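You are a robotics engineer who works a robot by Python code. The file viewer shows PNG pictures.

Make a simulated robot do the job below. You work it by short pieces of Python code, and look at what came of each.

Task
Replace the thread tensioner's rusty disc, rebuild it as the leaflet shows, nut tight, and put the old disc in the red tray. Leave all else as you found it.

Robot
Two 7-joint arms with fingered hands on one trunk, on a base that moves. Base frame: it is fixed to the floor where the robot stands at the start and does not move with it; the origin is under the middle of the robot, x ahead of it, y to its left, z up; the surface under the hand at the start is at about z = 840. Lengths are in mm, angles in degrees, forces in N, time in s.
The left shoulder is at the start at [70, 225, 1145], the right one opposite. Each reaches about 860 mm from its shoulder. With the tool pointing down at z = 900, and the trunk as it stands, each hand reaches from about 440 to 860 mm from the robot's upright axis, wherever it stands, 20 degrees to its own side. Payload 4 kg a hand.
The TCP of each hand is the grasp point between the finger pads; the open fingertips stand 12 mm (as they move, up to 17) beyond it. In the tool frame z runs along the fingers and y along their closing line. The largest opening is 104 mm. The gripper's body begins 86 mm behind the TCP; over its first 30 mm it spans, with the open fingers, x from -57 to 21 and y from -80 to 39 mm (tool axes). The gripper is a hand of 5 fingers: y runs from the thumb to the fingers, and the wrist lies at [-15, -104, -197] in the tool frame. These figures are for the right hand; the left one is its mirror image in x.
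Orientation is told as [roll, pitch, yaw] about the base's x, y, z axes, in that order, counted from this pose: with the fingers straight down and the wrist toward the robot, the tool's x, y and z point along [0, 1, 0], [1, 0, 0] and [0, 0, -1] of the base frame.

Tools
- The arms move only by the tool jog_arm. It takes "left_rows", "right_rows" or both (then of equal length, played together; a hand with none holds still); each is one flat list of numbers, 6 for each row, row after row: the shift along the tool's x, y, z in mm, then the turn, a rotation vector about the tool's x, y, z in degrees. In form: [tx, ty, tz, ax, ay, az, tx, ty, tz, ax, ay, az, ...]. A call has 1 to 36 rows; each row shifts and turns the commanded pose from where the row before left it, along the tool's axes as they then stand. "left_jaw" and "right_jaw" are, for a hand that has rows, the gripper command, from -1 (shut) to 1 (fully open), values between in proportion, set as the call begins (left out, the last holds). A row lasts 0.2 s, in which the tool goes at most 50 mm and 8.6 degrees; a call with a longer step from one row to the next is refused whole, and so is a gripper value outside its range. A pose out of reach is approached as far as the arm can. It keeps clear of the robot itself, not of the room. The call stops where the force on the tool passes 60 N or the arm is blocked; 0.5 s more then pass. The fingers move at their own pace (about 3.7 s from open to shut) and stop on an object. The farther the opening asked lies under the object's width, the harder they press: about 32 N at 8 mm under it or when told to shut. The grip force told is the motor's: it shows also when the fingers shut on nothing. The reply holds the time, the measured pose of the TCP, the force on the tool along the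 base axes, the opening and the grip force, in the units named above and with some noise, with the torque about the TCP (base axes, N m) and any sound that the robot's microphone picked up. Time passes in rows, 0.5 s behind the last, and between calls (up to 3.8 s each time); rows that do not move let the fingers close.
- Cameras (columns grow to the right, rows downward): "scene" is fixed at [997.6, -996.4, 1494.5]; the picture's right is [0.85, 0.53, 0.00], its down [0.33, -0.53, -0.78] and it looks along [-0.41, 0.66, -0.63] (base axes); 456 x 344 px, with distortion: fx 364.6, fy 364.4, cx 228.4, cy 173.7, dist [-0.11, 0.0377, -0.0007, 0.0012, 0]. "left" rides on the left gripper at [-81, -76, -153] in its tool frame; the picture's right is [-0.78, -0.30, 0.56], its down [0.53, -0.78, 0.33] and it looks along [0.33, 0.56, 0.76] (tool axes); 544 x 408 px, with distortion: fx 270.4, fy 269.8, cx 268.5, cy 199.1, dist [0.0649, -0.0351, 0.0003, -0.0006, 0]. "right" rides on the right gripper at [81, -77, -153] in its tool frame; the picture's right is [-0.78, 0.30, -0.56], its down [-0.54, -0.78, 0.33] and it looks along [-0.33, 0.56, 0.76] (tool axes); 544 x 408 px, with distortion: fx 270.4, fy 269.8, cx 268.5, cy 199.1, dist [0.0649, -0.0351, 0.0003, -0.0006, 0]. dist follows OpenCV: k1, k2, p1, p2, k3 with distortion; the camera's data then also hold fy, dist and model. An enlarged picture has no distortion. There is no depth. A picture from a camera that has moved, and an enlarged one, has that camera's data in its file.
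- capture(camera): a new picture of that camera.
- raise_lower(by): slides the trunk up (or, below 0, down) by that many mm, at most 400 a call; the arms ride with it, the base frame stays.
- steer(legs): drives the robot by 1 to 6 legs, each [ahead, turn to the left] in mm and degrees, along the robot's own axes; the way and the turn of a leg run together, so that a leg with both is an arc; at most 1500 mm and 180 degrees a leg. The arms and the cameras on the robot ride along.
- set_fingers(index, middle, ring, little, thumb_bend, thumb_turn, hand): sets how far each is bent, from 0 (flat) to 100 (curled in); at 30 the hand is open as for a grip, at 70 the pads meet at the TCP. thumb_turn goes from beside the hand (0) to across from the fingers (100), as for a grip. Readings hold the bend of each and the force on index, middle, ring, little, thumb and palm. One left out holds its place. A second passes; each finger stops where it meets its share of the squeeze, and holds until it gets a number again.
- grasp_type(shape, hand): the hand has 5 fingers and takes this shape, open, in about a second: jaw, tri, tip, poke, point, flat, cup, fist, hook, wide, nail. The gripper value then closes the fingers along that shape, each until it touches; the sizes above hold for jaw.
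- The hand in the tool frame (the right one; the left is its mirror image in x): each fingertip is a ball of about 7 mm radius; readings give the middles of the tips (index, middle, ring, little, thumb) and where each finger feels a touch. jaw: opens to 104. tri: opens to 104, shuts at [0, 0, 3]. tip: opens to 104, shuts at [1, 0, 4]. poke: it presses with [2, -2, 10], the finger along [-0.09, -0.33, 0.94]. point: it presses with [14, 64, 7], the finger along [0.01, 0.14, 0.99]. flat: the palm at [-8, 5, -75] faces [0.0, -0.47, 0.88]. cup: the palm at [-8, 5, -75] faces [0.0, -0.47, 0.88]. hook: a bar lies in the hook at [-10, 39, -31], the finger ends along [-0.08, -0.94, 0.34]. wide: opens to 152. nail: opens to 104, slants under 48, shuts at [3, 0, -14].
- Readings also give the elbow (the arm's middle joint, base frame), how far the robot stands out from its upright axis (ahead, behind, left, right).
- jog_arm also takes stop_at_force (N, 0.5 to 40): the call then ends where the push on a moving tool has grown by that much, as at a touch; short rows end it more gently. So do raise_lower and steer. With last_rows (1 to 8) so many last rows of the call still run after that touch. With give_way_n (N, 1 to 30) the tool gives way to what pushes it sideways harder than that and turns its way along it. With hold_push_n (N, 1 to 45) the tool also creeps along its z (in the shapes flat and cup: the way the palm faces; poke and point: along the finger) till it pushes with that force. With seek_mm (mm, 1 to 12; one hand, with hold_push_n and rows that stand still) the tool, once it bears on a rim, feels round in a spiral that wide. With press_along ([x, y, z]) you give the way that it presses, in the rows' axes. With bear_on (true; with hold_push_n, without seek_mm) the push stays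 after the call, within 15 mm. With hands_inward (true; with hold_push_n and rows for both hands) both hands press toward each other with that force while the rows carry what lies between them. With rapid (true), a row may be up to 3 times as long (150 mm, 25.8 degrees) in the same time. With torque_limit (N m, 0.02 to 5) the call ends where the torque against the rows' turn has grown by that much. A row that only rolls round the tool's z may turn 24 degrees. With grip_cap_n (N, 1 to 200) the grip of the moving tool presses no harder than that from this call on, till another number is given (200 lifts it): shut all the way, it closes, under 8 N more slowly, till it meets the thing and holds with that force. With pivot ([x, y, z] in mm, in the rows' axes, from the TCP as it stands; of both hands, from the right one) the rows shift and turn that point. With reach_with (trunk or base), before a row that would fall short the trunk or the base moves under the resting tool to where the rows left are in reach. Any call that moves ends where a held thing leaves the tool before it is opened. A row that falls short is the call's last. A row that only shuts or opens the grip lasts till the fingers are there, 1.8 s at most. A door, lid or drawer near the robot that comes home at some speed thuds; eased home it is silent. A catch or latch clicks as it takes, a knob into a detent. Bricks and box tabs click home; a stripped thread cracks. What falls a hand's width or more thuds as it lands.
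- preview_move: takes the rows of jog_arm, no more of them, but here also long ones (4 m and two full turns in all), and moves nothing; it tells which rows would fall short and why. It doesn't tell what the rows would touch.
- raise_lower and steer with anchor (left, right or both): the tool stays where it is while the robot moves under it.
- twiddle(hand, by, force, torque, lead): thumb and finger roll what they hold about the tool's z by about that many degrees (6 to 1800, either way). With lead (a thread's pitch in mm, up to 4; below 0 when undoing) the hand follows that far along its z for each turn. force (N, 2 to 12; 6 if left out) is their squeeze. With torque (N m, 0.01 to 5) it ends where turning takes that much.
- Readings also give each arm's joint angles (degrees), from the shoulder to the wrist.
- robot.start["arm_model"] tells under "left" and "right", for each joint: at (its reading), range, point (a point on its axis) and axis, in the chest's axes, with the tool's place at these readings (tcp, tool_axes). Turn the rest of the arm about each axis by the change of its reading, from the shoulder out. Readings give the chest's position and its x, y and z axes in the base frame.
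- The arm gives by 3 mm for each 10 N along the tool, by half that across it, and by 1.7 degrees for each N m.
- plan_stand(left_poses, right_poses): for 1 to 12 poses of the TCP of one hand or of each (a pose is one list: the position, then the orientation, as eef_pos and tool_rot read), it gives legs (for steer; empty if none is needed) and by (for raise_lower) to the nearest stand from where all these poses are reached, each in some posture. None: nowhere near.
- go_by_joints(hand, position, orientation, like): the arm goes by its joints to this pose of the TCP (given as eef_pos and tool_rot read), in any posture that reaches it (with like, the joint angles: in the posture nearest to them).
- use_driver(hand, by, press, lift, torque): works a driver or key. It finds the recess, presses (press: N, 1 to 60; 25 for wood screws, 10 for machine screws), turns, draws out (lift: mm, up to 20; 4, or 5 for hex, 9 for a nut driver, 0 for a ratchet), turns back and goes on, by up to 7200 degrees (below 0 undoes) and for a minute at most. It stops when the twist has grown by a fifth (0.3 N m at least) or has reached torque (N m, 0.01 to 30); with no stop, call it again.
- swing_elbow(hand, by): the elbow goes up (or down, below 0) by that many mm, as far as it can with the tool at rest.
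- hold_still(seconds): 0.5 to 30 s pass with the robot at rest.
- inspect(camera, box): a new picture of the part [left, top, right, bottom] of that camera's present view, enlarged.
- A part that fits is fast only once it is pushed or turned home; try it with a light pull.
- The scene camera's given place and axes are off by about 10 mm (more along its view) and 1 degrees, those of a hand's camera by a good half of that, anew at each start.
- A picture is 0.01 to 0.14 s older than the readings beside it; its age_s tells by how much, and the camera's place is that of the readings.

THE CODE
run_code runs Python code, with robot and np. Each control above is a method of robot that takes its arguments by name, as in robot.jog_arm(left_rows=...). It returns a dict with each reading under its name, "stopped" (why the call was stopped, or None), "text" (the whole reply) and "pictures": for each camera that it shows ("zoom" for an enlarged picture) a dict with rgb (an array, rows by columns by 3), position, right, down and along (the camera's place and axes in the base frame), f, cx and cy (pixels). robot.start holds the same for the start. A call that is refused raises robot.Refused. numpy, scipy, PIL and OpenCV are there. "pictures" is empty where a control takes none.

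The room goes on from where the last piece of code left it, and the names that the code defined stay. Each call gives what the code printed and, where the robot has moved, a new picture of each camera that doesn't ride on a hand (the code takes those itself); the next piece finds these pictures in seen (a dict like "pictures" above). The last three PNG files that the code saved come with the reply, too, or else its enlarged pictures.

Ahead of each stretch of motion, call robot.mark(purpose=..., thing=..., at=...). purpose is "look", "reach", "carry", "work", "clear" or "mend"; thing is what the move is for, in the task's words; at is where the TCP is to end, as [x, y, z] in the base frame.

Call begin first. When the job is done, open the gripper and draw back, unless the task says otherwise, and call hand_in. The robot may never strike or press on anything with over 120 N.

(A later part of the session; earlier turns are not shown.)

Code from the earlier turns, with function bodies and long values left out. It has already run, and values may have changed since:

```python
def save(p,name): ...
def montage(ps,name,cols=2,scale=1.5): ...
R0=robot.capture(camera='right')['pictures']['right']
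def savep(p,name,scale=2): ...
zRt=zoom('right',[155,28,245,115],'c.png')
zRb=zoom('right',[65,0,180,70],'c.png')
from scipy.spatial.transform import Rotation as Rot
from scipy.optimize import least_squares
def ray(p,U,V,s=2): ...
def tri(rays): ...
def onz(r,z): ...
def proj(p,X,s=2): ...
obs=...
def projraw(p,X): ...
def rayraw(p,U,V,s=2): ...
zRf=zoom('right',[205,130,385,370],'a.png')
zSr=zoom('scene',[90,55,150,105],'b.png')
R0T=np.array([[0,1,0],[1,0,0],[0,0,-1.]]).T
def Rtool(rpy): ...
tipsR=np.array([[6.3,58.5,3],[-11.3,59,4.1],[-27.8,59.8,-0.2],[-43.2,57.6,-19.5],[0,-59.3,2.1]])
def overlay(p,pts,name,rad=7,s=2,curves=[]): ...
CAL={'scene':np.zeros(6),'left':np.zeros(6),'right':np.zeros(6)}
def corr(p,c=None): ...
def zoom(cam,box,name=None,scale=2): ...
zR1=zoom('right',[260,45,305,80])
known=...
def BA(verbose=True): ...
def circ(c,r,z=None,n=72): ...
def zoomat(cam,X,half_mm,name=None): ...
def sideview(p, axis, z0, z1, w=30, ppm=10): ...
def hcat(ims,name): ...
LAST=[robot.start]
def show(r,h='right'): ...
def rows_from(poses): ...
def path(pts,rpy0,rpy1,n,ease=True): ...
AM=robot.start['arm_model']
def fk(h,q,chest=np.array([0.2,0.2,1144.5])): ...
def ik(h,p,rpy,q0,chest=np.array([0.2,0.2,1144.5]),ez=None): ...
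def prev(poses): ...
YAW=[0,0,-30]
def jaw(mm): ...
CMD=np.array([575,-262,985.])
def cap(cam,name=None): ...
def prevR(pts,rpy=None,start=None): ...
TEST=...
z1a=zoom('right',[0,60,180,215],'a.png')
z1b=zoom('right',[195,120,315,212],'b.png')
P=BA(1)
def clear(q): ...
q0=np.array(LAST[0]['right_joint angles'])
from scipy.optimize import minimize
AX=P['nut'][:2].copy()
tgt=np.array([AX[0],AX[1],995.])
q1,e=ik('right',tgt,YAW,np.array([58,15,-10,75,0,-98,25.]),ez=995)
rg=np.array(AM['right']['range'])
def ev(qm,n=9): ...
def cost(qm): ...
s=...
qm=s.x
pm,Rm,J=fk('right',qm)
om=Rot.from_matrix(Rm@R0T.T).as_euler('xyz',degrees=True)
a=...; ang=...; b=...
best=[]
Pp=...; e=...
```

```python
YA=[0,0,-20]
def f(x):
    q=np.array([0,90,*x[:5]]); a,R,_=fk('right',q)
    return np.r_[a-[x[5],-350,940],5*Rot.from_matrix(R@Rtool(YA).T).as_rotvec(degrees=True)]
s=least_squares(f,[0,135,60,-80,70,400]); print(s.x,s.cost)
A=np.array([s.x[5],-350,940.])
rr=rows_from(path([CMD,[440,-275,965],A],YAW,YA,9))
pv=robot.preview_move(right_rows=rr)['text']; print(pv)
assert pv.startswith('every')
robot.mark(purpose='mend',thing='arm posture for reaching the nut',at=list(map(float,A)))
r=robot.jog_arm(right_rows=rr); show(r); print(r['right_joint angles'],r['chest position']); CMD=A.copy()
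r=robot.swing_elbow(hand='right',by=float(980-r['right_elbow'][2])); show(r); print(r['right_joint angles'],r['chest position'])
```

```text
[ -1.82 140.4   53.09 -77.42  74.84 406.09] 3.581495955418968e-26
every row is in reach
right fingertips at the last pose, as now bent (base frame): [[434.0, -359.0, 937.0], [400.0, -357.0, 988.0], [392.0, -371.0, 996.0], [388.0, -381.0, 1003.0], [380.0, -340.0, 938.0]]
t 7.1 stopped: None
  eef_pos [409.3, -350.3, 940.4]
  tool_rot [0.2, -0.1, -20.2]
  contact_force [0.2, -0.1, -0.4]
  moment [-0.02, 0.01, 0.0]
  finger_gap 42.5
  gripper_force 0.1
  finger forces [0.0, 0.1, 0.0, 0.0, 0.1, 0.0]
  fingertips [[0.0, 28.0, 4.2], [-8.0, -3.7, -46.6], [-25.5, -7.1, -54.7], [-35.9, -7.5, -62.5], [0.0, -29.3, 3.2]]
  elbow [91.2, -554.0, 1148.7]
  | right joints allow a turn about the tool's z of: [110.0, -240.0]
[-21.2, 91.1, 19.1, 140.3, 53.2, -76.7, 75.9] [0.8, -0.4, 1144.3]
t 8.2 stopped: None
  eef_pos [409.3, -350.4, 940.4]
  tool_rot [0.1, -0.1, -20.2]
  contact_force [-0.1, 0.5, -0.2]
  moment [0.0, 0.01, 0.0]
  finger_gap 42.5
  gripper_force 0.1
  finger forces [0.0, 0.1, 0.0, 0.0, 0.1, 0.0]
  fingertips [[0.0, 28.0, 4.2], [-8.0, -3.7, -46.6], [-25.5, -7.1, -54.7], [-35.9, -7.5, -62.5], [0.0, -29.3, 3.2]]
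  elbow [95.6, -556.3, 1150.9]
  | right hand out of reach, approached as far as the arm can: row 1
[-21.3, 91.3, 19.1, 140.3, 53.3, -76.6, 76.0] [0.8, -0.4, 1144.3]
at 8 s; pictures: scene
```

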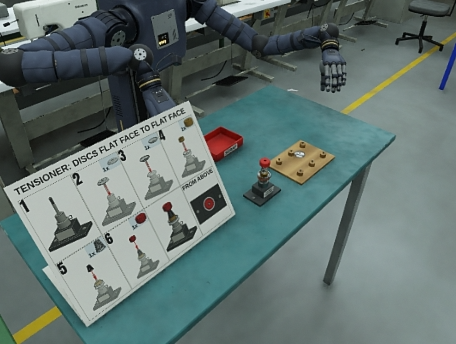

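```python
q0=np.array(LAST[0]['right_joint angles']); best=[]
for p in ([420,-350,940],[440,-320,940],[470,-300,940],[500,-280,950],[540,-270,950],[575,-262,970]):
  for y in (-10,-20,-30):
    for ez in (1000,960,920):
        q,e=ik('right',np.array(p),[0,0,y],np.array([15,50,-5,130,40,-100,50.]),ez=ez)
        if e>.3: continue
        c=[clear(q0+(q-q0)*t) for t in np.linspace(0,1,15)]
        Pp=np.array([x[2] for x in c]); d=np.array(p)-CMD; u=np.clip((Pp-CMD)@d/(d@d),0,1)
        best.append((round(min(x[0] for x in c)),round(np.linalg.norm(Pp-CMD-np.outer(u,d),axis=1).max()),round(Pp[:,2].min()),p,y,ez,q.round()))
best.sort(key=lambda x:-x[0])
for x in best[:30]: print(x)
```

```text
(101, 25, 937, [420, -350, 940], -30, 1000, array([  16.,   62.,   -7.,  138.,   41., -106.,   67.]))
(101, 31, 938, [420, -350, 940], -30, 960, array([  15.,   54.,   -2.,  138.,   36., -112.,   59.]))
(98, 19, 939, [420, -350, 940], -20, 1000, array([  9.,  63.,   2., 138.,  45., -99.,  56.]))
(98, 25, 939, [420, -350, 940], -20, 960, array([  10.,   54.,    5.,  138.,   41., -105.,   49.]))
(98, 33, 940, [420, -350, 940], -20, 920, array([  12.,   44.,    8.,  138.,   35., -111.,   41.]))
(96, 24, 930, [440, -320, 940], -30, 1000, array([  30.,   59.,  -21.,  136.,   39., -110.,   71.]))
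(96, 30, 930, [440, -320, 940], -30, 960, array([  25.,   51.,  -14.,  136.,   33., -115.,   63.]))
(95, 14, 940, [420, -350, 940], -10, 1000, array([  3.,  63.,   9., 137.,  50., -92.,  45.]))
(95, 20, 940, [420, -350, 940], -10, 960, array([  6.,  55.,  11., 137.,  47., -99.,  39.]))
(95, 29, 940, [420, -350, 940], -10, 920, array([   9.,   45.,   13.,  137.,   42., -106.,   31.]))
(93, 19, 934, [440, -320, 940], -20, 1000, array([  24.,   61.,  -15.,  136.,   42., -102.,   61.]))
(93, 24, 933, [440, -320, 940], -20, 960, array([  21.,   52.,   -8.,  136.,   38., -108.,   54.]))
(93, 32, 933, [440, -320, 940], -20, 920, array([  19.,   42.,   -2.,  136.,   31., -114.,   44.]))
(91, 15, 936, [440, -320, 940], -10, 1000, array([ 18.,  62.,  -8., 135.,  47., -95.,  50.]))
(91, 20, 936, [440, -320, 940], -10, 960, array([  17.,   53.,   -2.,  135.,   43., -102.,   44.]))
(90, 27, 936, [440, -320, 940], -10, 920, array([  17.,   43.,    2.,  135.,   37., -108.,   35.]))
(87, 31, 923, [470, -300, 940], -30, 1000, array([  39.,   54.,  -31.,  131.,   37., -110.,   72.]))
(84, 27, 927, [470, -300, 940], -20, 1000, array([  35.,   57.,  -26.,  131.,   40., -103.,   62.]))
(83, 33, 927, [470, -300, 940], -20, 960, array([  29.,   49.,  -17.,  131.,   35., -109.,   54.]))
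(81, 24, 930, [470, -300, 940], -10, 1000, array([ 30.,  58., -21., 131.,  45., -96.,  52.]))
(81, 40, 926, [470, -300, 940], -20, 920, array([  26.,   39.,   -9.,  131.,   27., -114.,   44.]))
(80, 29, 930, [470, -300, 940], -10, 960, array([  26.,   50.,  -13.,  131.,   40., -102.,   45.]))
(79, 35, 929, [470, -300, 940], -10, 920, array([  24.,   40.,   -5.,  131.,   33., -109.,   36.]))
(75, 42, 920, [500, -280, 950], -30, 1000, array([  46.,   49.,  -36.,  125.,   35., -112.,   71.]))
(72, 37, 925, [500, -280, 950], -20, 1000, array([  43.,   51.,  -32.,  126.,   39., -106.,   62.]))
(70, 44, 925, [500, -280, 950], -20, 960, array([  37.,   43.,  -23.,  126.,   32., -111.,   53.]))
(69, 33, 929, [500, -280, 950], -10, 1000, array([ 40.,  53., -29., 126.,  43., -99.,  52.]))
(67, 40, 928, [500, -280, 950], -10, 960, array([  35.,   45.,  -19.,  126.,   37., -105.,   45.]))
(65, 48, 928, [500, -280, 950], -10, 920, array([  31.,   34.,  -10.,  126.,   29., -111.,   34.]))
(57, 58, 913, [540, -270, 950], -30, 1000, array([  51.,   44.,  -39.,  116.,   32., -110.,   68.]))
at 8 s; pictures: none, as the robot has not moved
```

```python
B=np.array([480,-295,950.]); q,e=ik('right',B,YA,np.array([15,50,-5,130,40,-100,50.]),ez=965); print(q,e)
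r=robot.go_by_joints(hand='right',position=B.tolist(),orientation=YA,like=q.tolist()); show(r); print(r['right_joint angles'],r['chest position'])
CMD=B.copy()
ps=path([CMD,[600,-275,995],[AX[0],AX[1],985]],YA,YAW,10)
print(robot.preview_move(right_rows=rows_from(ps+[(np.array(p,float),Rtool(YAW)) for p in TEST]))['text'])
R2=cap('right'); print(R2['position'],R2['right'],R2['down'],R2['along'])
```

```text
[  33.52   47.45  -19.31  129.3    35.02 -110.13   54.48] 0.0012851224200066563
t 10.8 stopped: None
  eef_pos [480.4, -293.7, 949.6]
  tool_rot [0.0, -0.1, -20.0]
  contact_force [0.1, 0.1, 0.4]
  moment [-0.01, 0.0, 0.0]
  finger_gap 42.5
  gripper_force 0.1
  finger forces [0.0, 0.0, 0.0, 0.0, 0.0, 0.1]
  fingertips [[0.0, 28.0, 4.2], [-8.0, -3.7, -46.6], [-25.5, -7.1, -54.7], [-35.9, -7.5, -62.5], [0.0, -29.3, 3.2]]
  elbow [207.5, -495.3, 1013.9]
[40.8, 56.7, -30.8, 129.4, 41.8, -103.4, 63.6] [0.8, -0.3, 1144.4]
every row is in reach
right fingertips at the last pose, as now bent (base frame): [[731.0, -131.0, 896.0], [699.0, -123.0, 947.0], [688.0, -135.0, 955.0], [682.0, -144.0, 962.0], [682.0, -103.0, 897.0]]
[ 435.6 -191.9 1103.2] [ 0.01 -0.83  0.56] [-0.91 -0.24 -0.34] [ 0.41 -0.51 -0.76]
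at 11 s; pictures: scene
```

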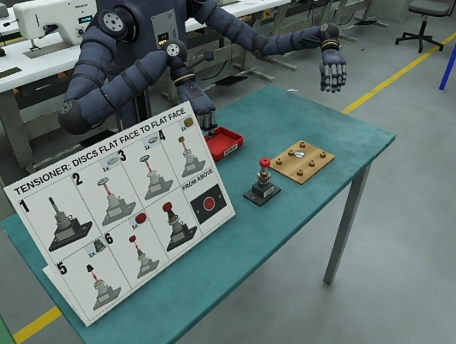

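```python
z2t=zoomat('right',[AX[0],AX[1],900],60); z2b=zoomat('right',[700,-180,860],50)
robot.mark(purpose='reach',thing='nut',at=[688,-329,949])
ps=path([CMD,[600,-275,995],[AX[0],AX[1],980]],YA,YAW,11)
r=robot.jog_arm(right_rows=rows_from(ps)); show(r); print(r['right_joint angles'],r['chest position']); CMD=ps[-1][0].copy()
print(clear(np.array(r['right_joint angles'])))
z3=zoomat('right',[AX[0],AX[1],950],45,'a.png'); print(z3['position'])
savep(z2t,'b.png'); savep(z2b,'c.png')
print(proj(corr(z3),P['nut']),proj(corr(z2t),P['nut']))
```

```text
t 13.6 stopped: None
  eef_pos [687.9, -328.6, 978.3]
  tool_rot [0.2, -0.1, -29.8]
  contact_force [0.2, 0.3, -0.1]
  moment [-0.03, 0.01, 0.01]
  finger_gap 42.5
  gripper_force 0.0
  finger forces [0.0, 0.1, 0.1, 0.0, 0.0, 0.0]
  fingertips [[0.0, 28.0, 4.2], [-8.0, -3.7, -46.6], [-25.5, -7.1, -54.7], [-35.9, -7.5, -62.5], [0.0, -29.3, 3.2]]
  elbow [331.1, -400.9, 1047.4]
  | right joints allow a turn about the tool's z of: [80.0, -100.0]
[66.3, 34.7, -41.2, 77.2, 30.3, -93.7, 48.5] [0.9, -0.2, 1144.2]
(np.float64(30.170084790428746), np.float64(19.78433269796018), array([ 688.17, -328.63,  980.22]))
[ 661.4 -221.8 1132. ]
[548.77 410.57] [776.93 143.57]
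at 14 s; pictures: scene, a.png, b.png, c.png
```

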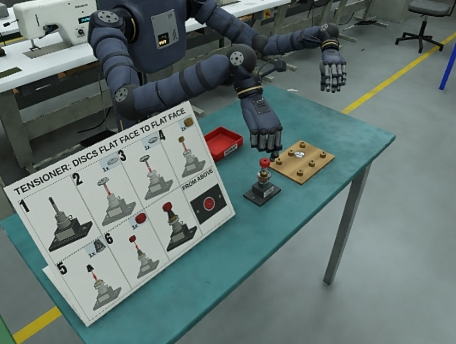

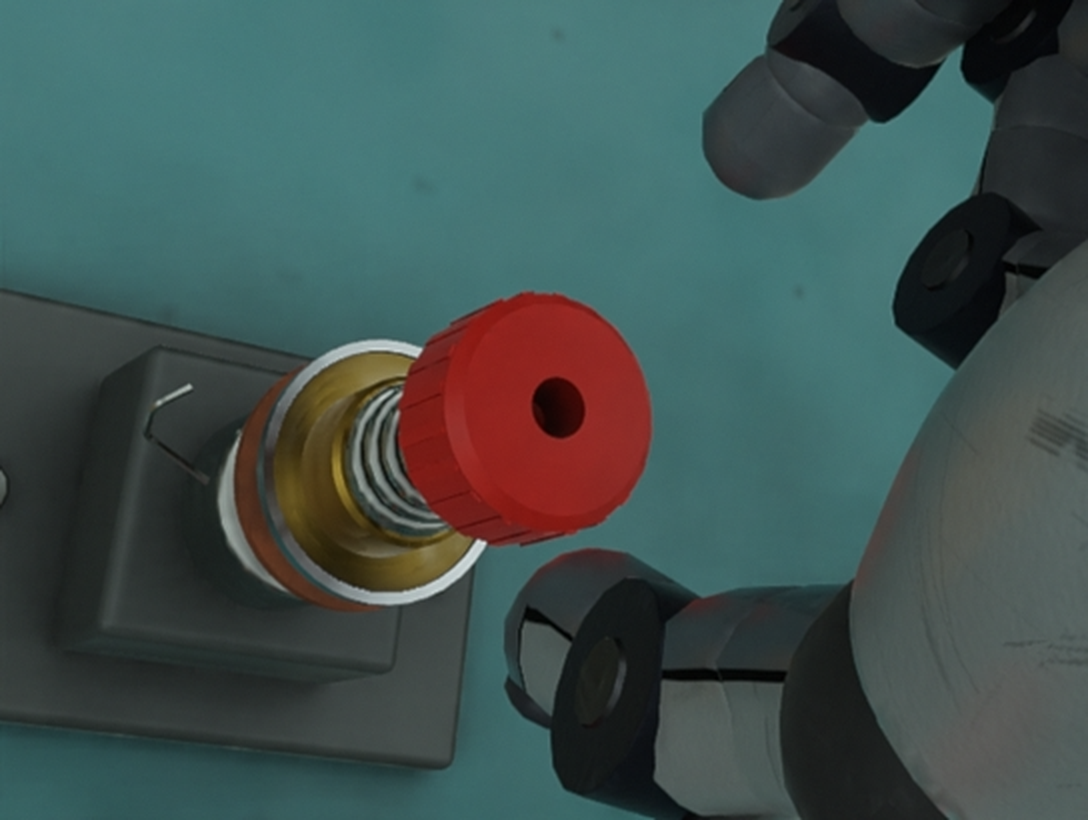

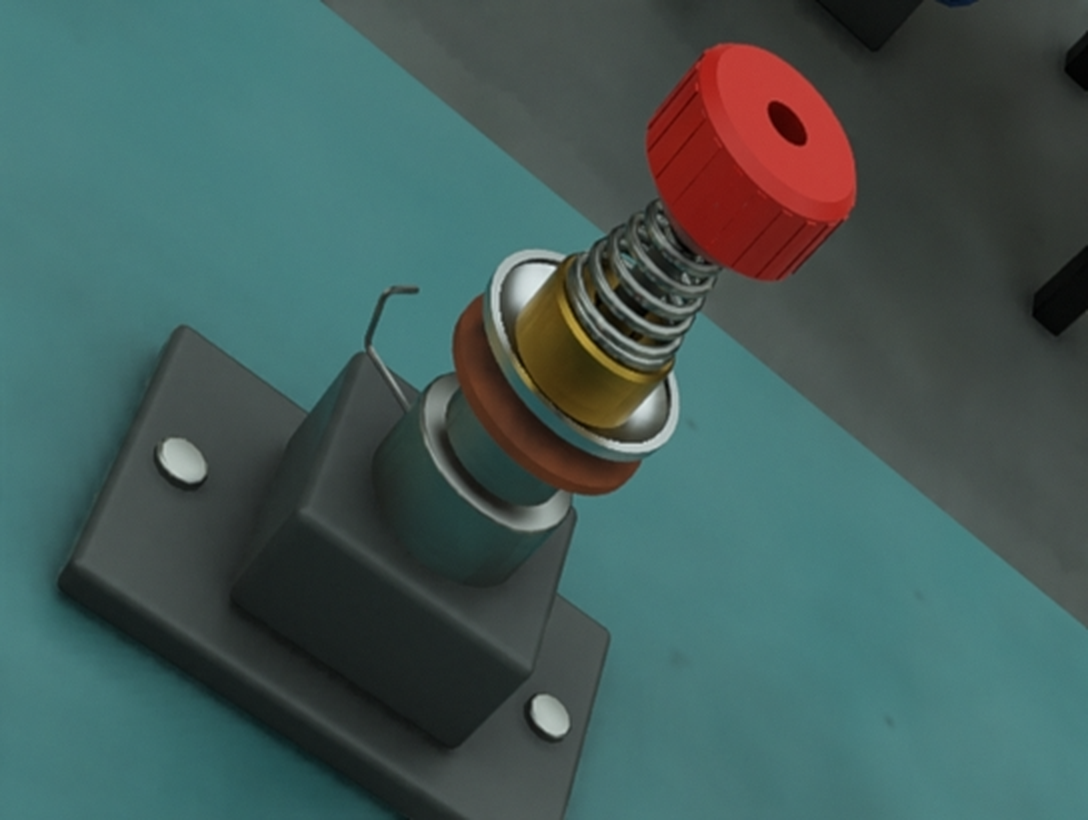

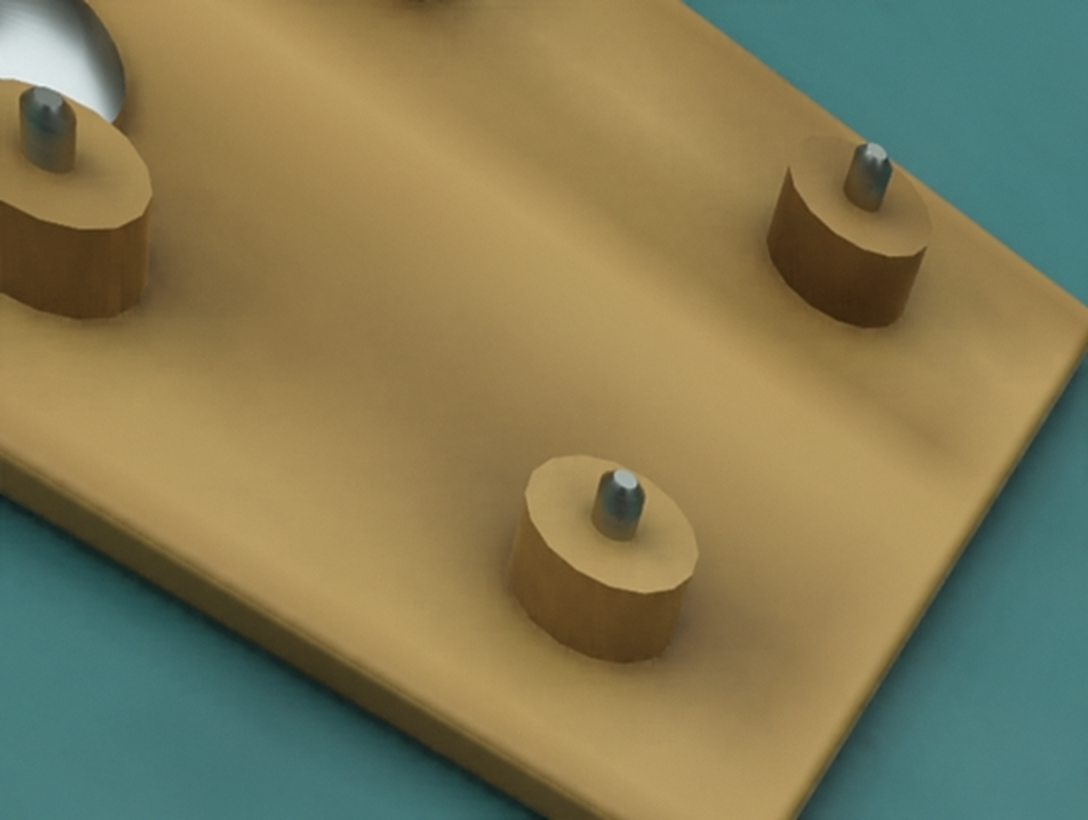

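```python
for k,a in dict(pFR=(z2b,876,151),pNM=(z2b,47,98),pNR=(z2b,625,479),nut=(z2t,787,123),scrL=(z2t,182,461),scrR=(z2t,549,716)).items(): obs[k].append(a)
obs['nut'].append((z3,558.5,407))
P=BA(1)
def axes(p): return np.stack([p['right'],p['down'],p['along']],1)
MR=R0T.T@axes(R0); print(MR.T)
MT=np.array([81,-76.6,-152.8])
def toolpose(p):
    R=axes(p)@MR.T; return p['position']-R@MT,R
def rpy(R): return Rot.from_matrix(R@R0T.T).as_euler('xyz',degrees=True)
for p in (R0,z1a,z2t,z3): t,R=toolpose(p); print(t,rpy(R))
def tipsW(p):
    t,R=toolpose(p); T=np.array(LAST[0]['right_fingertips']); return t+T[[0,4]]@R.T
W=tipsW(z3); print(W)
overlay(corr(z3),W,'a.png',curves=[circ(P['nut'],3.4),circ(P['nut'],16.6,908)])
zs=zoomat('scene',[AX[0],AX[1],960],50); overlay(corr(zs),W,'b.png',curves=[circ(P['nut'],3.4)])
zl=zoom('left',[335,0,415,60]); overlay(corr(zl),W,'c.png',curves=[circ(P['nut'],3.4),circ(P['nut'],16.6,908)])
```

```text
{'scene': array([-9.97, -1.28,  2.93,  0.09,  0.46,  0.03]), 'left': array([-2.06,  3.8 ,  4.22,  0.81, -0.04, -0.31]), 'right': array([-0.46,  4.67,  7.88, -0.6 ,  0.  , -0.81])} cost 36.65244520855016
('left', np.float64(530.4), np.float64(-147.4), np.float64(1262.2)) [0.35 0.08 0.08 0.   0.02 0.02]
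('left', np.float64(547.2), np.float64(227.4), np.float64(1054.3)) [-0.27 -0.17 -0.07  0.01 -0.02 -0.03]
('right', np.float64(272.6), np.float64(-374.0), np.float64(1263.3)) [ 0.3  -0.09  0.05  0.    0.03 -0.01]
('right', np.float64(435.6), np.float64(-191.9), np.float64(1103.2)) [-0.47  1.05  0.5  -0.05 -0.02 -0.01]
('right', np.float64(548.7), np.float64(-154.2), np.float64(1137.0)) [ 0.25 -0.63 -0.53  0.04 -0.    0.01]
('right', np.float64(661.4), np.float64(-221.8), np.float64(1132.0)) [-0.36  0.01 -0.02 -0.   -0.01  0.  ]
pNR [ 672.4  -192.87  867.02]
pNM [ 685.08 -134.3   867.09]
pNL [697.89 -75.62 867.01]
pFR [ 745.66 -209.06  867.08]
pFM [ 758.46 -150.37  867.13]
pFL [771.25 -91.85 867.07]
disc [ 707.45 -119.12  853.6 ]
nut [ 688.44 -329.41  952.02]
scrR [ 680.61 -364.76  849.81]
scrL [ 696.22 -294.44  849.8 ]
cFR [ 765.42 -243.25  847.24]
cNR [ 640.15 -216.03  847.16]
cFL [803.46 -68.81 847.34]
cNL [678.28 -41.46 847.43]
blkNR [ 665.45 -346.14  871.39]
blkFR [ 703.18 -354.03  871.13]
blkNL [ 674.62 -305.27  871.31]
leaf [ 521.72 -406.13 1105.31]
[[-0.78  0.3  -0.56]
 [-0.53 -0.78  0.33]
 [-0.33  0.56  0.76]]
[ 349.19 -455.01 1110.49] [0. 0. 0.]
[ 574.8  -262.71  984.29] [ -0.02  -0.04 -29.89]
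[ 480.22 -294.63  950.78] [ -0.12  -0.16 -19.97]
[ 687.29 -330.    979.03] [  0.05   0.08 -29.91]
[[ 711.55 -343.96  974.79]
 [ 661.89 -315.39  975.87]]
at 14 s; pictures: a.png, b.png, c.png
```

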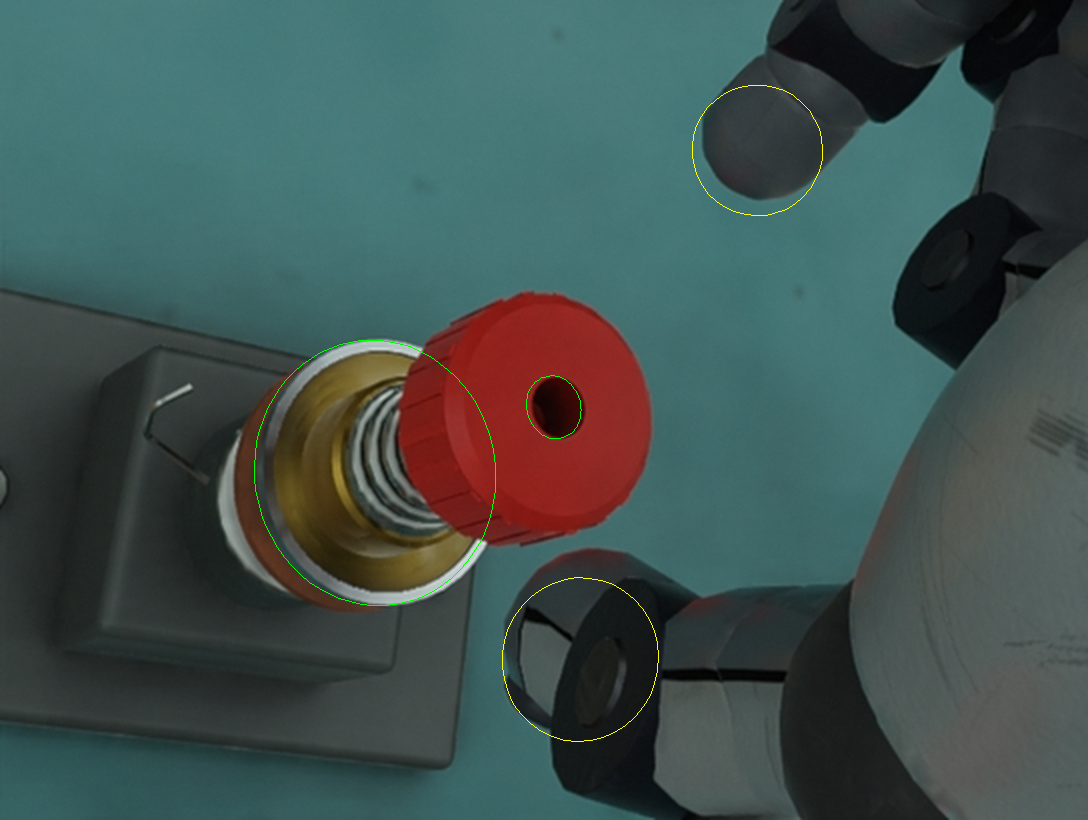

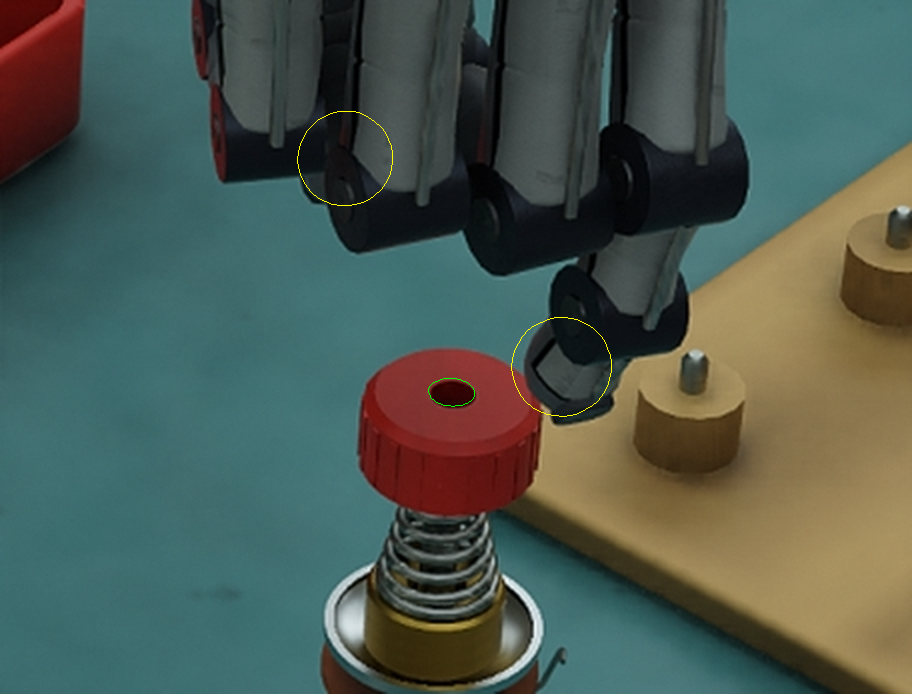

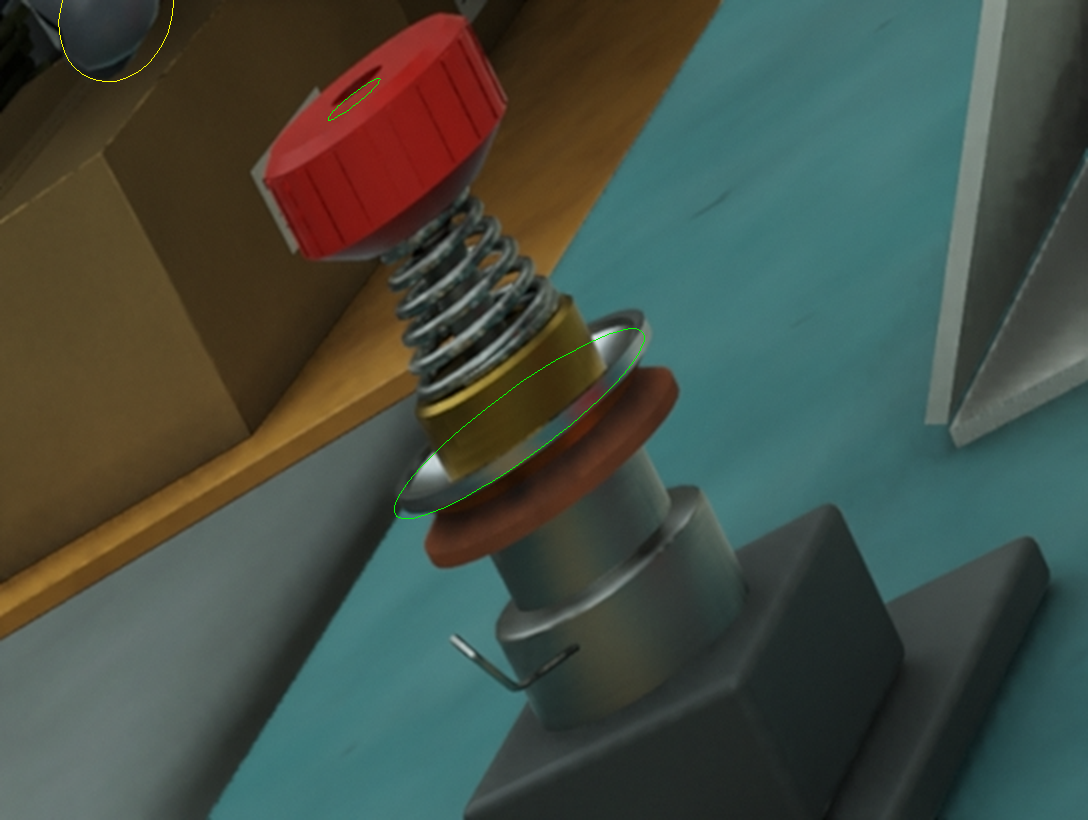

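```python
obs['nut'].append((zl,358,87))
def setpose(p,t,rp):
    if 'orig' not in p: p['orig']={k:p[k] for k in ('position','right','down','along')}
    R=Rtool(rp); p['position']=np.array(t)+R@MT; p['right'],p['down'],p['along']=(R@MR).T
def unset(p): p.update(p['orig'])
P=BA(0); print(P['nut'],P['pNR'],CAL)
s0=np.array([350,-455.3,1111.])
G=[((zRb,zRt,zRf,zR1),s0,[0,0,0]),((z1a,z1b),s0+[225,193.5,-126],YAW),((z2t,z2b),B,YA),((z3,),CMD,YAW)]
for ps_,t,rp in G:
    for p in ps_: setpose(p,t,rp)
WR=s0+tipsR@R0T.T
for i in range(5): known[i]=(zRf,WR[i])+known[i][2:]; known[9+i]=(zSr,WR[i])+known[9+i][2:]
P=BA(1)
AX=P['nut'][:2].copy()
hcat([sideview(zl,AX,880,965),sideview(zs,AX,880,965)],'a.png')
```

```text
[ 688.32 -329.3   952.07] [ 672.28 -192.78  867.03] {'scene': array([-9.8 , -1.49,  3.12,  0.09,  0.45,  0.02]), 'left': array([-2.03,  3.51,  4.2 ,  0.73, -0.05, -0.31]), 'right': array([-0.46,  4.76,  7.82, -0.59, -0.  , -0.82])}
  pFL left [-0.15  0.51]
{'scene': array([-9.3 , -1.42,  2.14,  0.08,  0.42, -0.  ]), 'left': array([-1.99,  3.68,  3.98,  0.7 , -0.07, -0.29]), 'right': array([-1.08,  5.87,  7.68, -0.5 ,  0.05, -0.9 ])} cost 32.279160561889455
('left', np.float64(530.4), np.float64(-147.4), np.float64(1262.2)) [0.15 0.02 0.12 0.01 0.01 0.02]
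('left', np.float64(545.2), np.float64(229.0), np.float64(1055.6)) [-0.01  0.21  0.15 -0.03 -0.    0.  ]
('left', np.float64(547.2), np.float64(227.4), np.float64(1054.3)) [-0.09 -0.14 -0.31  0.02 -0.   -0.03]
('right', np.float64(273.4), np.float64(-374.3), np.float64(1263.8)) [ 0.05  0.02  0.05 -0.02  0.   -0.  ]
('right', np.float64(435.7231768571786), np.float64(-192.6861547375952), np.float64(1102.8)) [-0.1   0.1  -0.04 -0.   -0.   -0.01]
('right', np.float64(549.162454070112), np.float64(-153.35194229346047), np.float64(1137.8)) [ 0.45 -0.68  0.06  0.04  0.01  0.  ]
('right', np.float64(662.4389379298077), np.float64(-220.89623180920967), np.float64(1132.8)) [-0.29  0.34 -0.08 -0.01 -0.01  0.  ]
pNR [ 672.24 -192.35  866.51]
pNM [ 684.87 -133.68  866.64]
pNL [697.64 -74.98 866.6 ]
pFR [ 745.57 -208.45  866.61]
pFM [ 758.32 -149.71  866.67]
pFL [771.06 -91.13 866.63]
disc [ 707.22 -118.47  853.18]
nut [ 688.36 -329.02  951.72]
scrR [ 680.63 -364.41  849.36]
scrL [ 696.13 -294.    849.36]
cFR [ 765.36 -242.64  846.75]
cNR [ 639.95 -215.61  846.62]
cFL [803.31 -67.96 846.83]
cNL [677.97 -40.7  846.91]
blkNR [ 665.42 -345.84  871.03]
blkFR [ 703.21 -353.67  870.78]
blkNL [ 674.55 -304.88  870.88]
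leaf [ 521.45 -405.98 1105.16]
at 14 s; pictures: a.png
```

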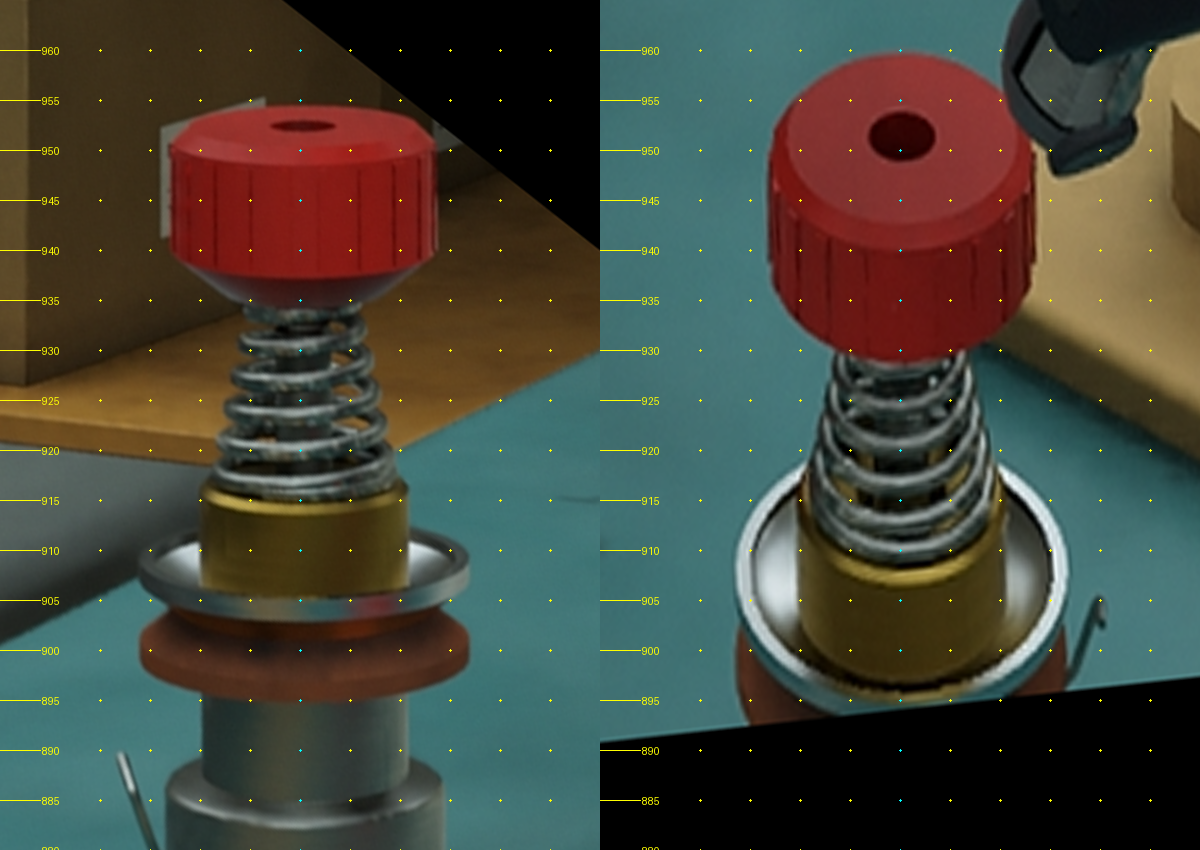

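```python
CR=list(YAW)
def go(pts,n,rp=None,ease=True,quiet=False,hold=0,**kw):
    global CMD,CR
    rp=CR if rp is None else rp
    pts=np.atleast_2d(np.array(pts,float))
    ps=path([CMD]+list(pts),CR,rp,n,ease)
    r=robot.jog_arm(right_rows=rows_from(ps)+[0.]*6*hold,**kw)
    CMD=ps[-1][0].copy(); CR=list(rp); LAST[0]=r
    if not quiet or r['stopped']: show(r)
    return r
r=go([AX[0],AX[1],949.3],5,right_jaw=jaw(34))
z4=zoomat('right',[AX[0],AX[1],945],35); print(toolpose(z4)[0],rpy(toolpose(z4)[1])); setpose(z4,CMD,CR)
W=tipsW(z4); overlay(corr(z4),W,'a.png',curves=[circ(P['nut'],3.4),circ(P['nut'],16.6,908.3)])
zl2=zoom('left',[335,0,415,60]); print(zl2['position'],axes(zl2),axes(zl))
hcat([sideview(zl2,AX,880,975,w=40)],'b.png')
zl3=zoom('left',[290,0,430,185]); overlay(corr(zl3),[P[k] for k in P if k[0]=='p'],'c.png',rad=1)
```

```text
t 15.1 stopped: None
  eef_pos [692.5, -330.2, 961.7]
  tool_rot [0.9, -0.5, -30.0]
  contact_force [7.9, -4.5, 16.8]
  moment [0.18, 0.14, -0.02]
  finger_gap 32.3
  gripper_force 0.1
  finger forces [0.0, 0.0, 0.0, 0.1, 16.8, 0.1]
  fingertips [[-0.5, 23.4, 4.1], [-8.0, -3.7, -46.6], [-25.5, -7.1, -54.7], [-35.9, -7.5, -62.5], [1.0, -12.6, 0.4]]
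  elbow [327.8, -401.5, 1035.3]
  | right_touch: [-, -, -, -, [4.6, -14.6, 9.8]]
  | right joints allow a turn about the tool's z of: [80.0, -100.0]
[ 691.14 -330.17  961.86] [  0.67  -0.51 -29.99]
[ 544.   228.7 1055.5] [[-0.7   0.2   0.68]
 [-0.33  0.75 -0.57]
 [-0.63 -0.63 -0.46]] [[-0.7   0.2   0.68]
 [-0.33  0.75 -0.57]
 [-0.63 -0.63 -0.46]]
at 15 s; pictures: scene, a.png, b.png, c.png
```

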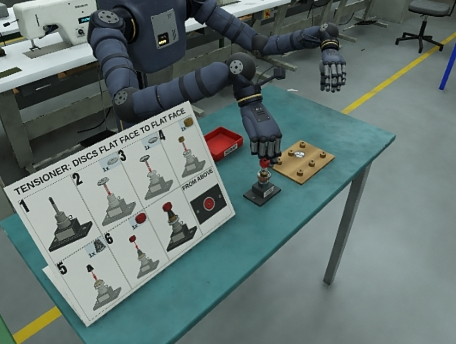

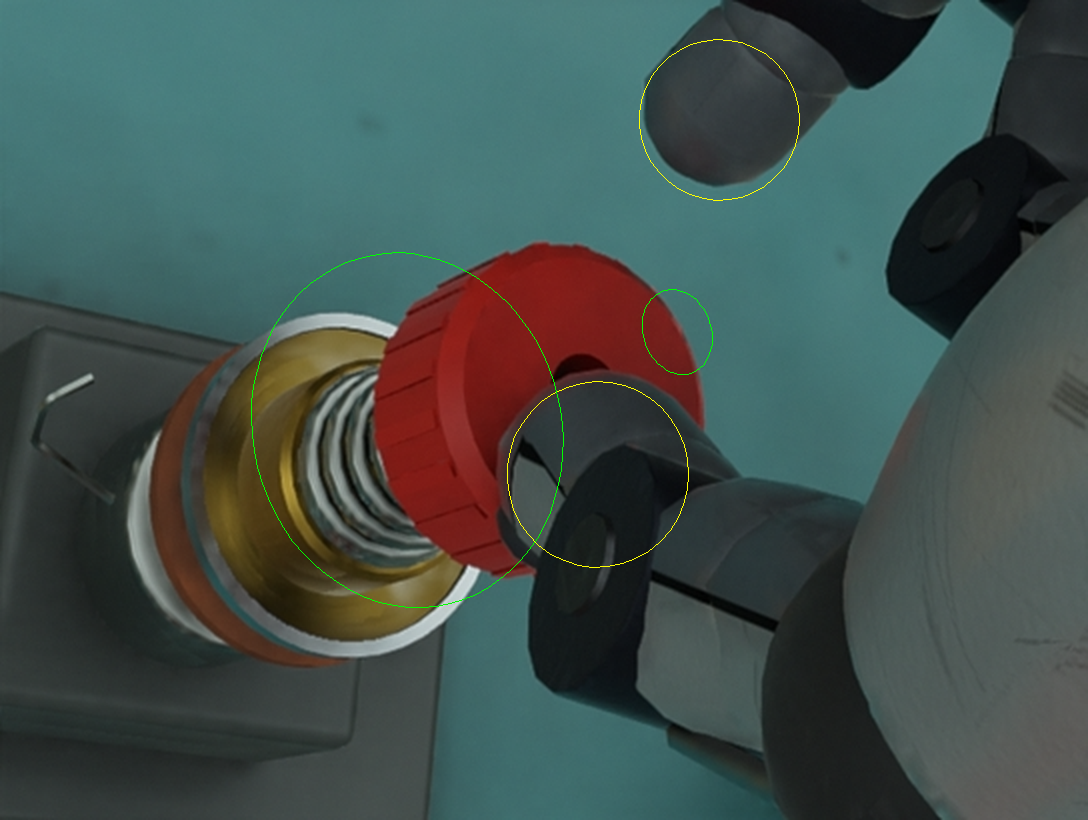

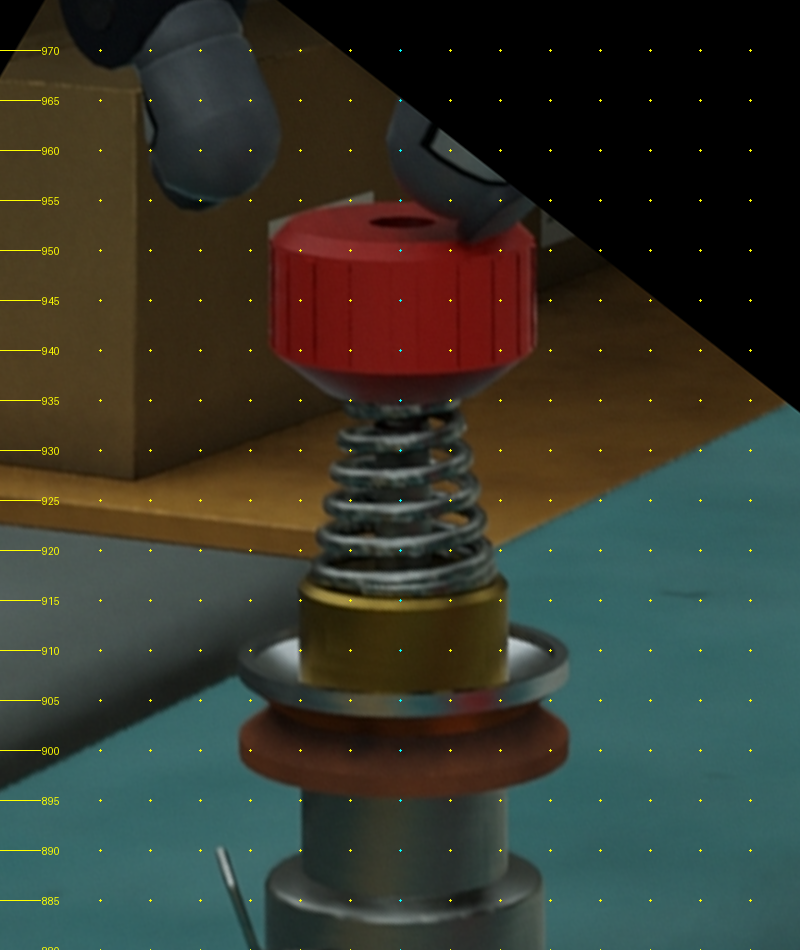

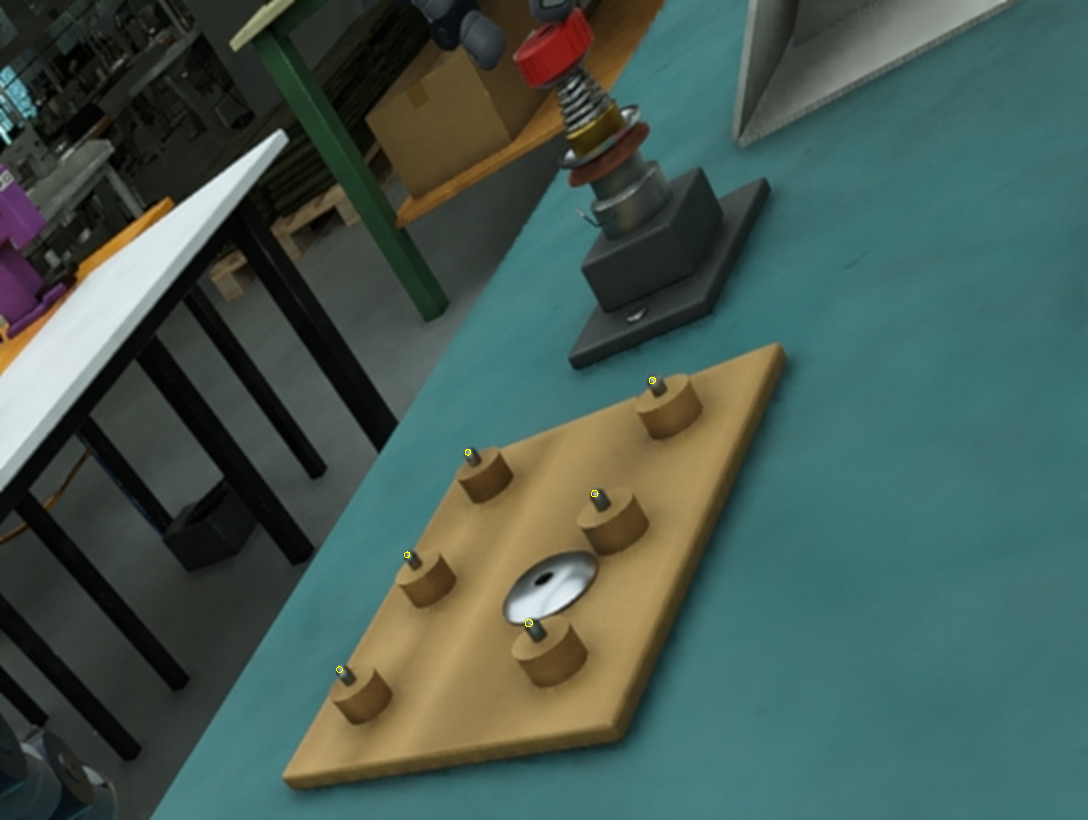

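```python
print(LAST[0]['right_bend'],LAST[0]['chest position'],LAST[0]['right_joint angles'])
robot.mark(purpose='mend',thing='nut',at=[688.4,-329,966])
r=go([AX[0],AX[1],966],4,right_jaw=jaw(44)); print(r['right_bend'],r['chest position'])
def hand(X=None,half=35,name='a.png',curves=[],usecmd=True):
    X=CMD-[0,0,4] if X is None else X
    z=zoomat('right',X,half); t,R=toolpose(z); print('cam-derived TCP - CMD',t-CMD,rpy(R))
    if usecmd: setpose(z,CMD,CR)
    overlay(corr(z),tipsW(z),name,curves=curves); return z
z4=hand(curves=[circ(P['nut'],3.4),circ(P['nut'],16.6,908.3)])
zl2=zoom('left',[335,0,415,60]); print(zl2['position'])
hcat([sideview(zl2,AX,880,975,w=40)],'b.png')
```

```text
[57.0, 93.0, 95.0, 96.0, 60.0, 100.0] [-0.7, 0.2, 1145.0] [64.0, 34.8, -41.1, 77.0, 29.2, -90.8, 49.3]
t 16.2 stopped: None
  eef_pos [689.1, -329.8, 965.3]
  tool_rot [0.2, 0.0, -29.9]
  contact_force [-0.4, 0.2, -0.6]
  moment [-0.04, 0.01, 0.01]
  finger_gap 45.2
  gripper_force 0.0
  finger forces [0.0, 0.0, 0.1, 0.0, 0.0, 0.0]
  fingertips [[-0.2, 28.6, 3.7], [-8.0, -3.7, -46.6], [-25.5, -7.1, -54.7], [-35.9, -7.5, -62.5], [0.0, -29.9, 3.1]]
  elbow [328.9, -403.7, 1039.5]
  | right joints allow a turn about the tool's z of: [80.0, -100.0]
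[53.0, 93.0, 95.0, 96.0, 52.0, 100.0] [0.7, 0.4, 1144.8]
cam-derived TCP - CMD [-0.15  0.33 -0.95] [  0.14   0.12 -29.81]
[ 545.4  229.4 1055.8]
at 16 s; pictures: scene, a.png, b.png
```

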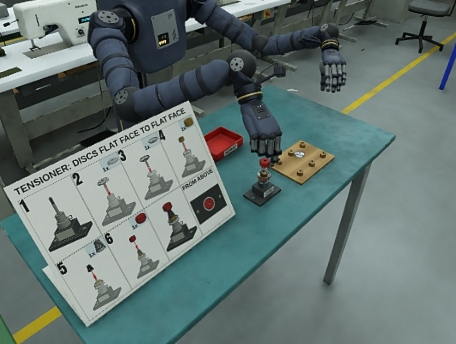

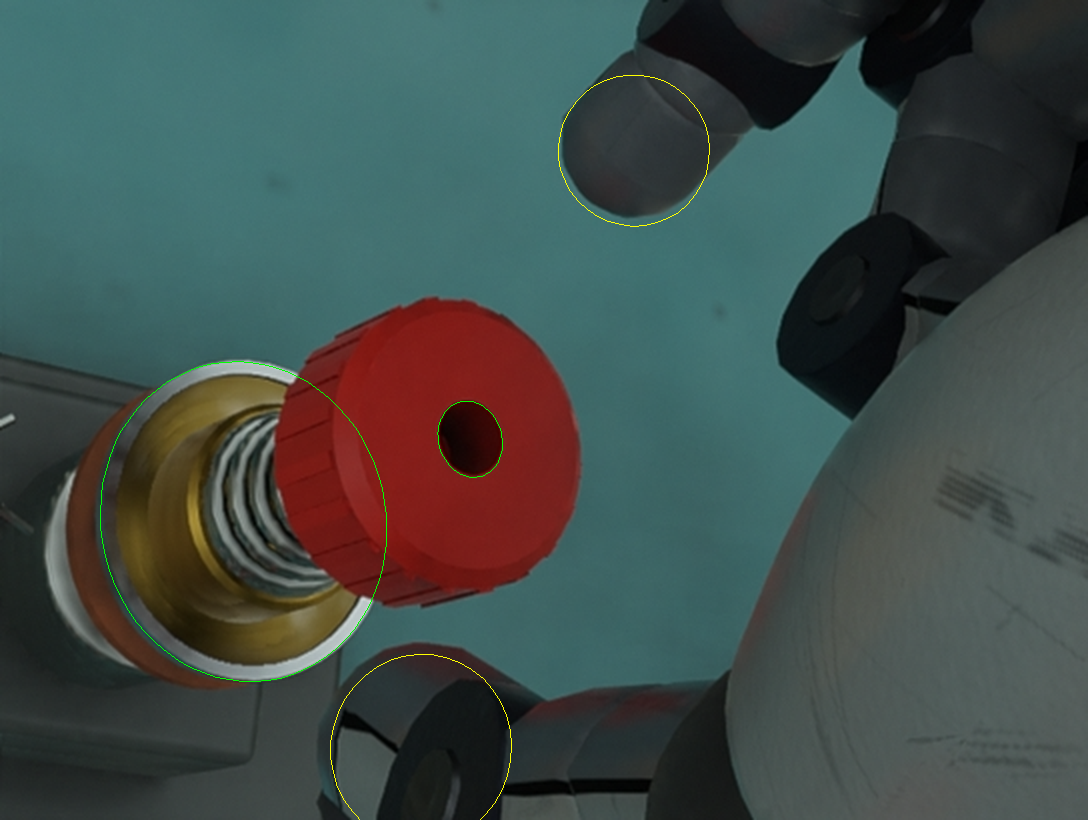

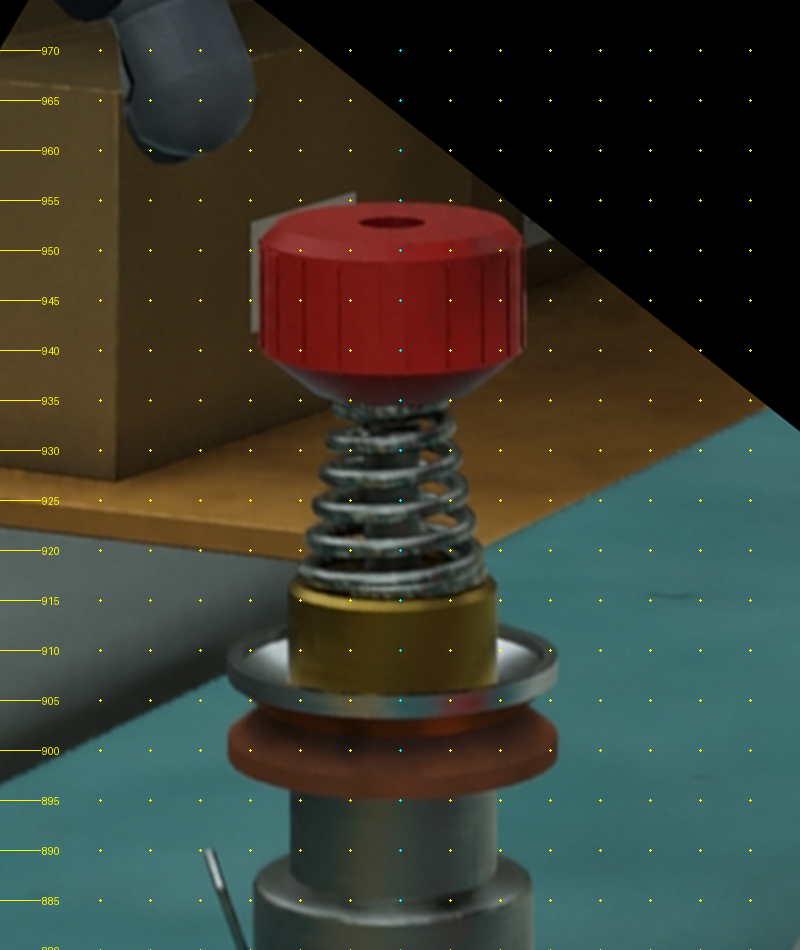

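```python
robot.mark(purpose='reach',thing='nut',at=[688.4,-329,949])
r=go([AX[0],AX[1],949],4,stop_at_force=3)
z4=hand(curves=[circ(P['nut'],3.4),circ(P['nut'],16.6,908.3)])
LBOX=[335,0,415,60]
def side(name='b.png',z0=880,z1=975):
    a=zoom('left',LBOX); b=zoomat('scene',[AX[0],AX[1],(z0+z1)/2],60)
    hcat([sideview(a,AX,z0,z1,w=35),sideview(b,AX,z0,z1,w=35)],name); return a,b
_=side()
```

```text
t 17.4 stopped: None
  eef_pos [689.2, -329.3, 949.0]
  tool_rot [0.2, 0.1, -29.9]
  contact_force [-0.2, 0.5, -0.4]
  moment [0.02, 0.03, 0.01]
  finger_gap 45.1
  gripper_force 0.1
  finger forces [0.0, 0.0, 0.1, 0.0, 0.0, 0.1]
  fingertips [[-0.2, 28.6, 3.7], [-8.0, -3.7, -46.6], [-25.5, -7.1, -54.7], [-35.9, -7.5, -62.5], [0.0, -29.9, 3.1]]
  elbow [322.5, -401.9, 1031.2]
  | right joints allow a turn about the tool's z of: [80.0, -100.0]
cam-derived TCP - CMD [-0.25  0.63 -0.47] [  0.1   0.1 -29.8]
at 17 s; pictures: scene, a.png, b.png
```

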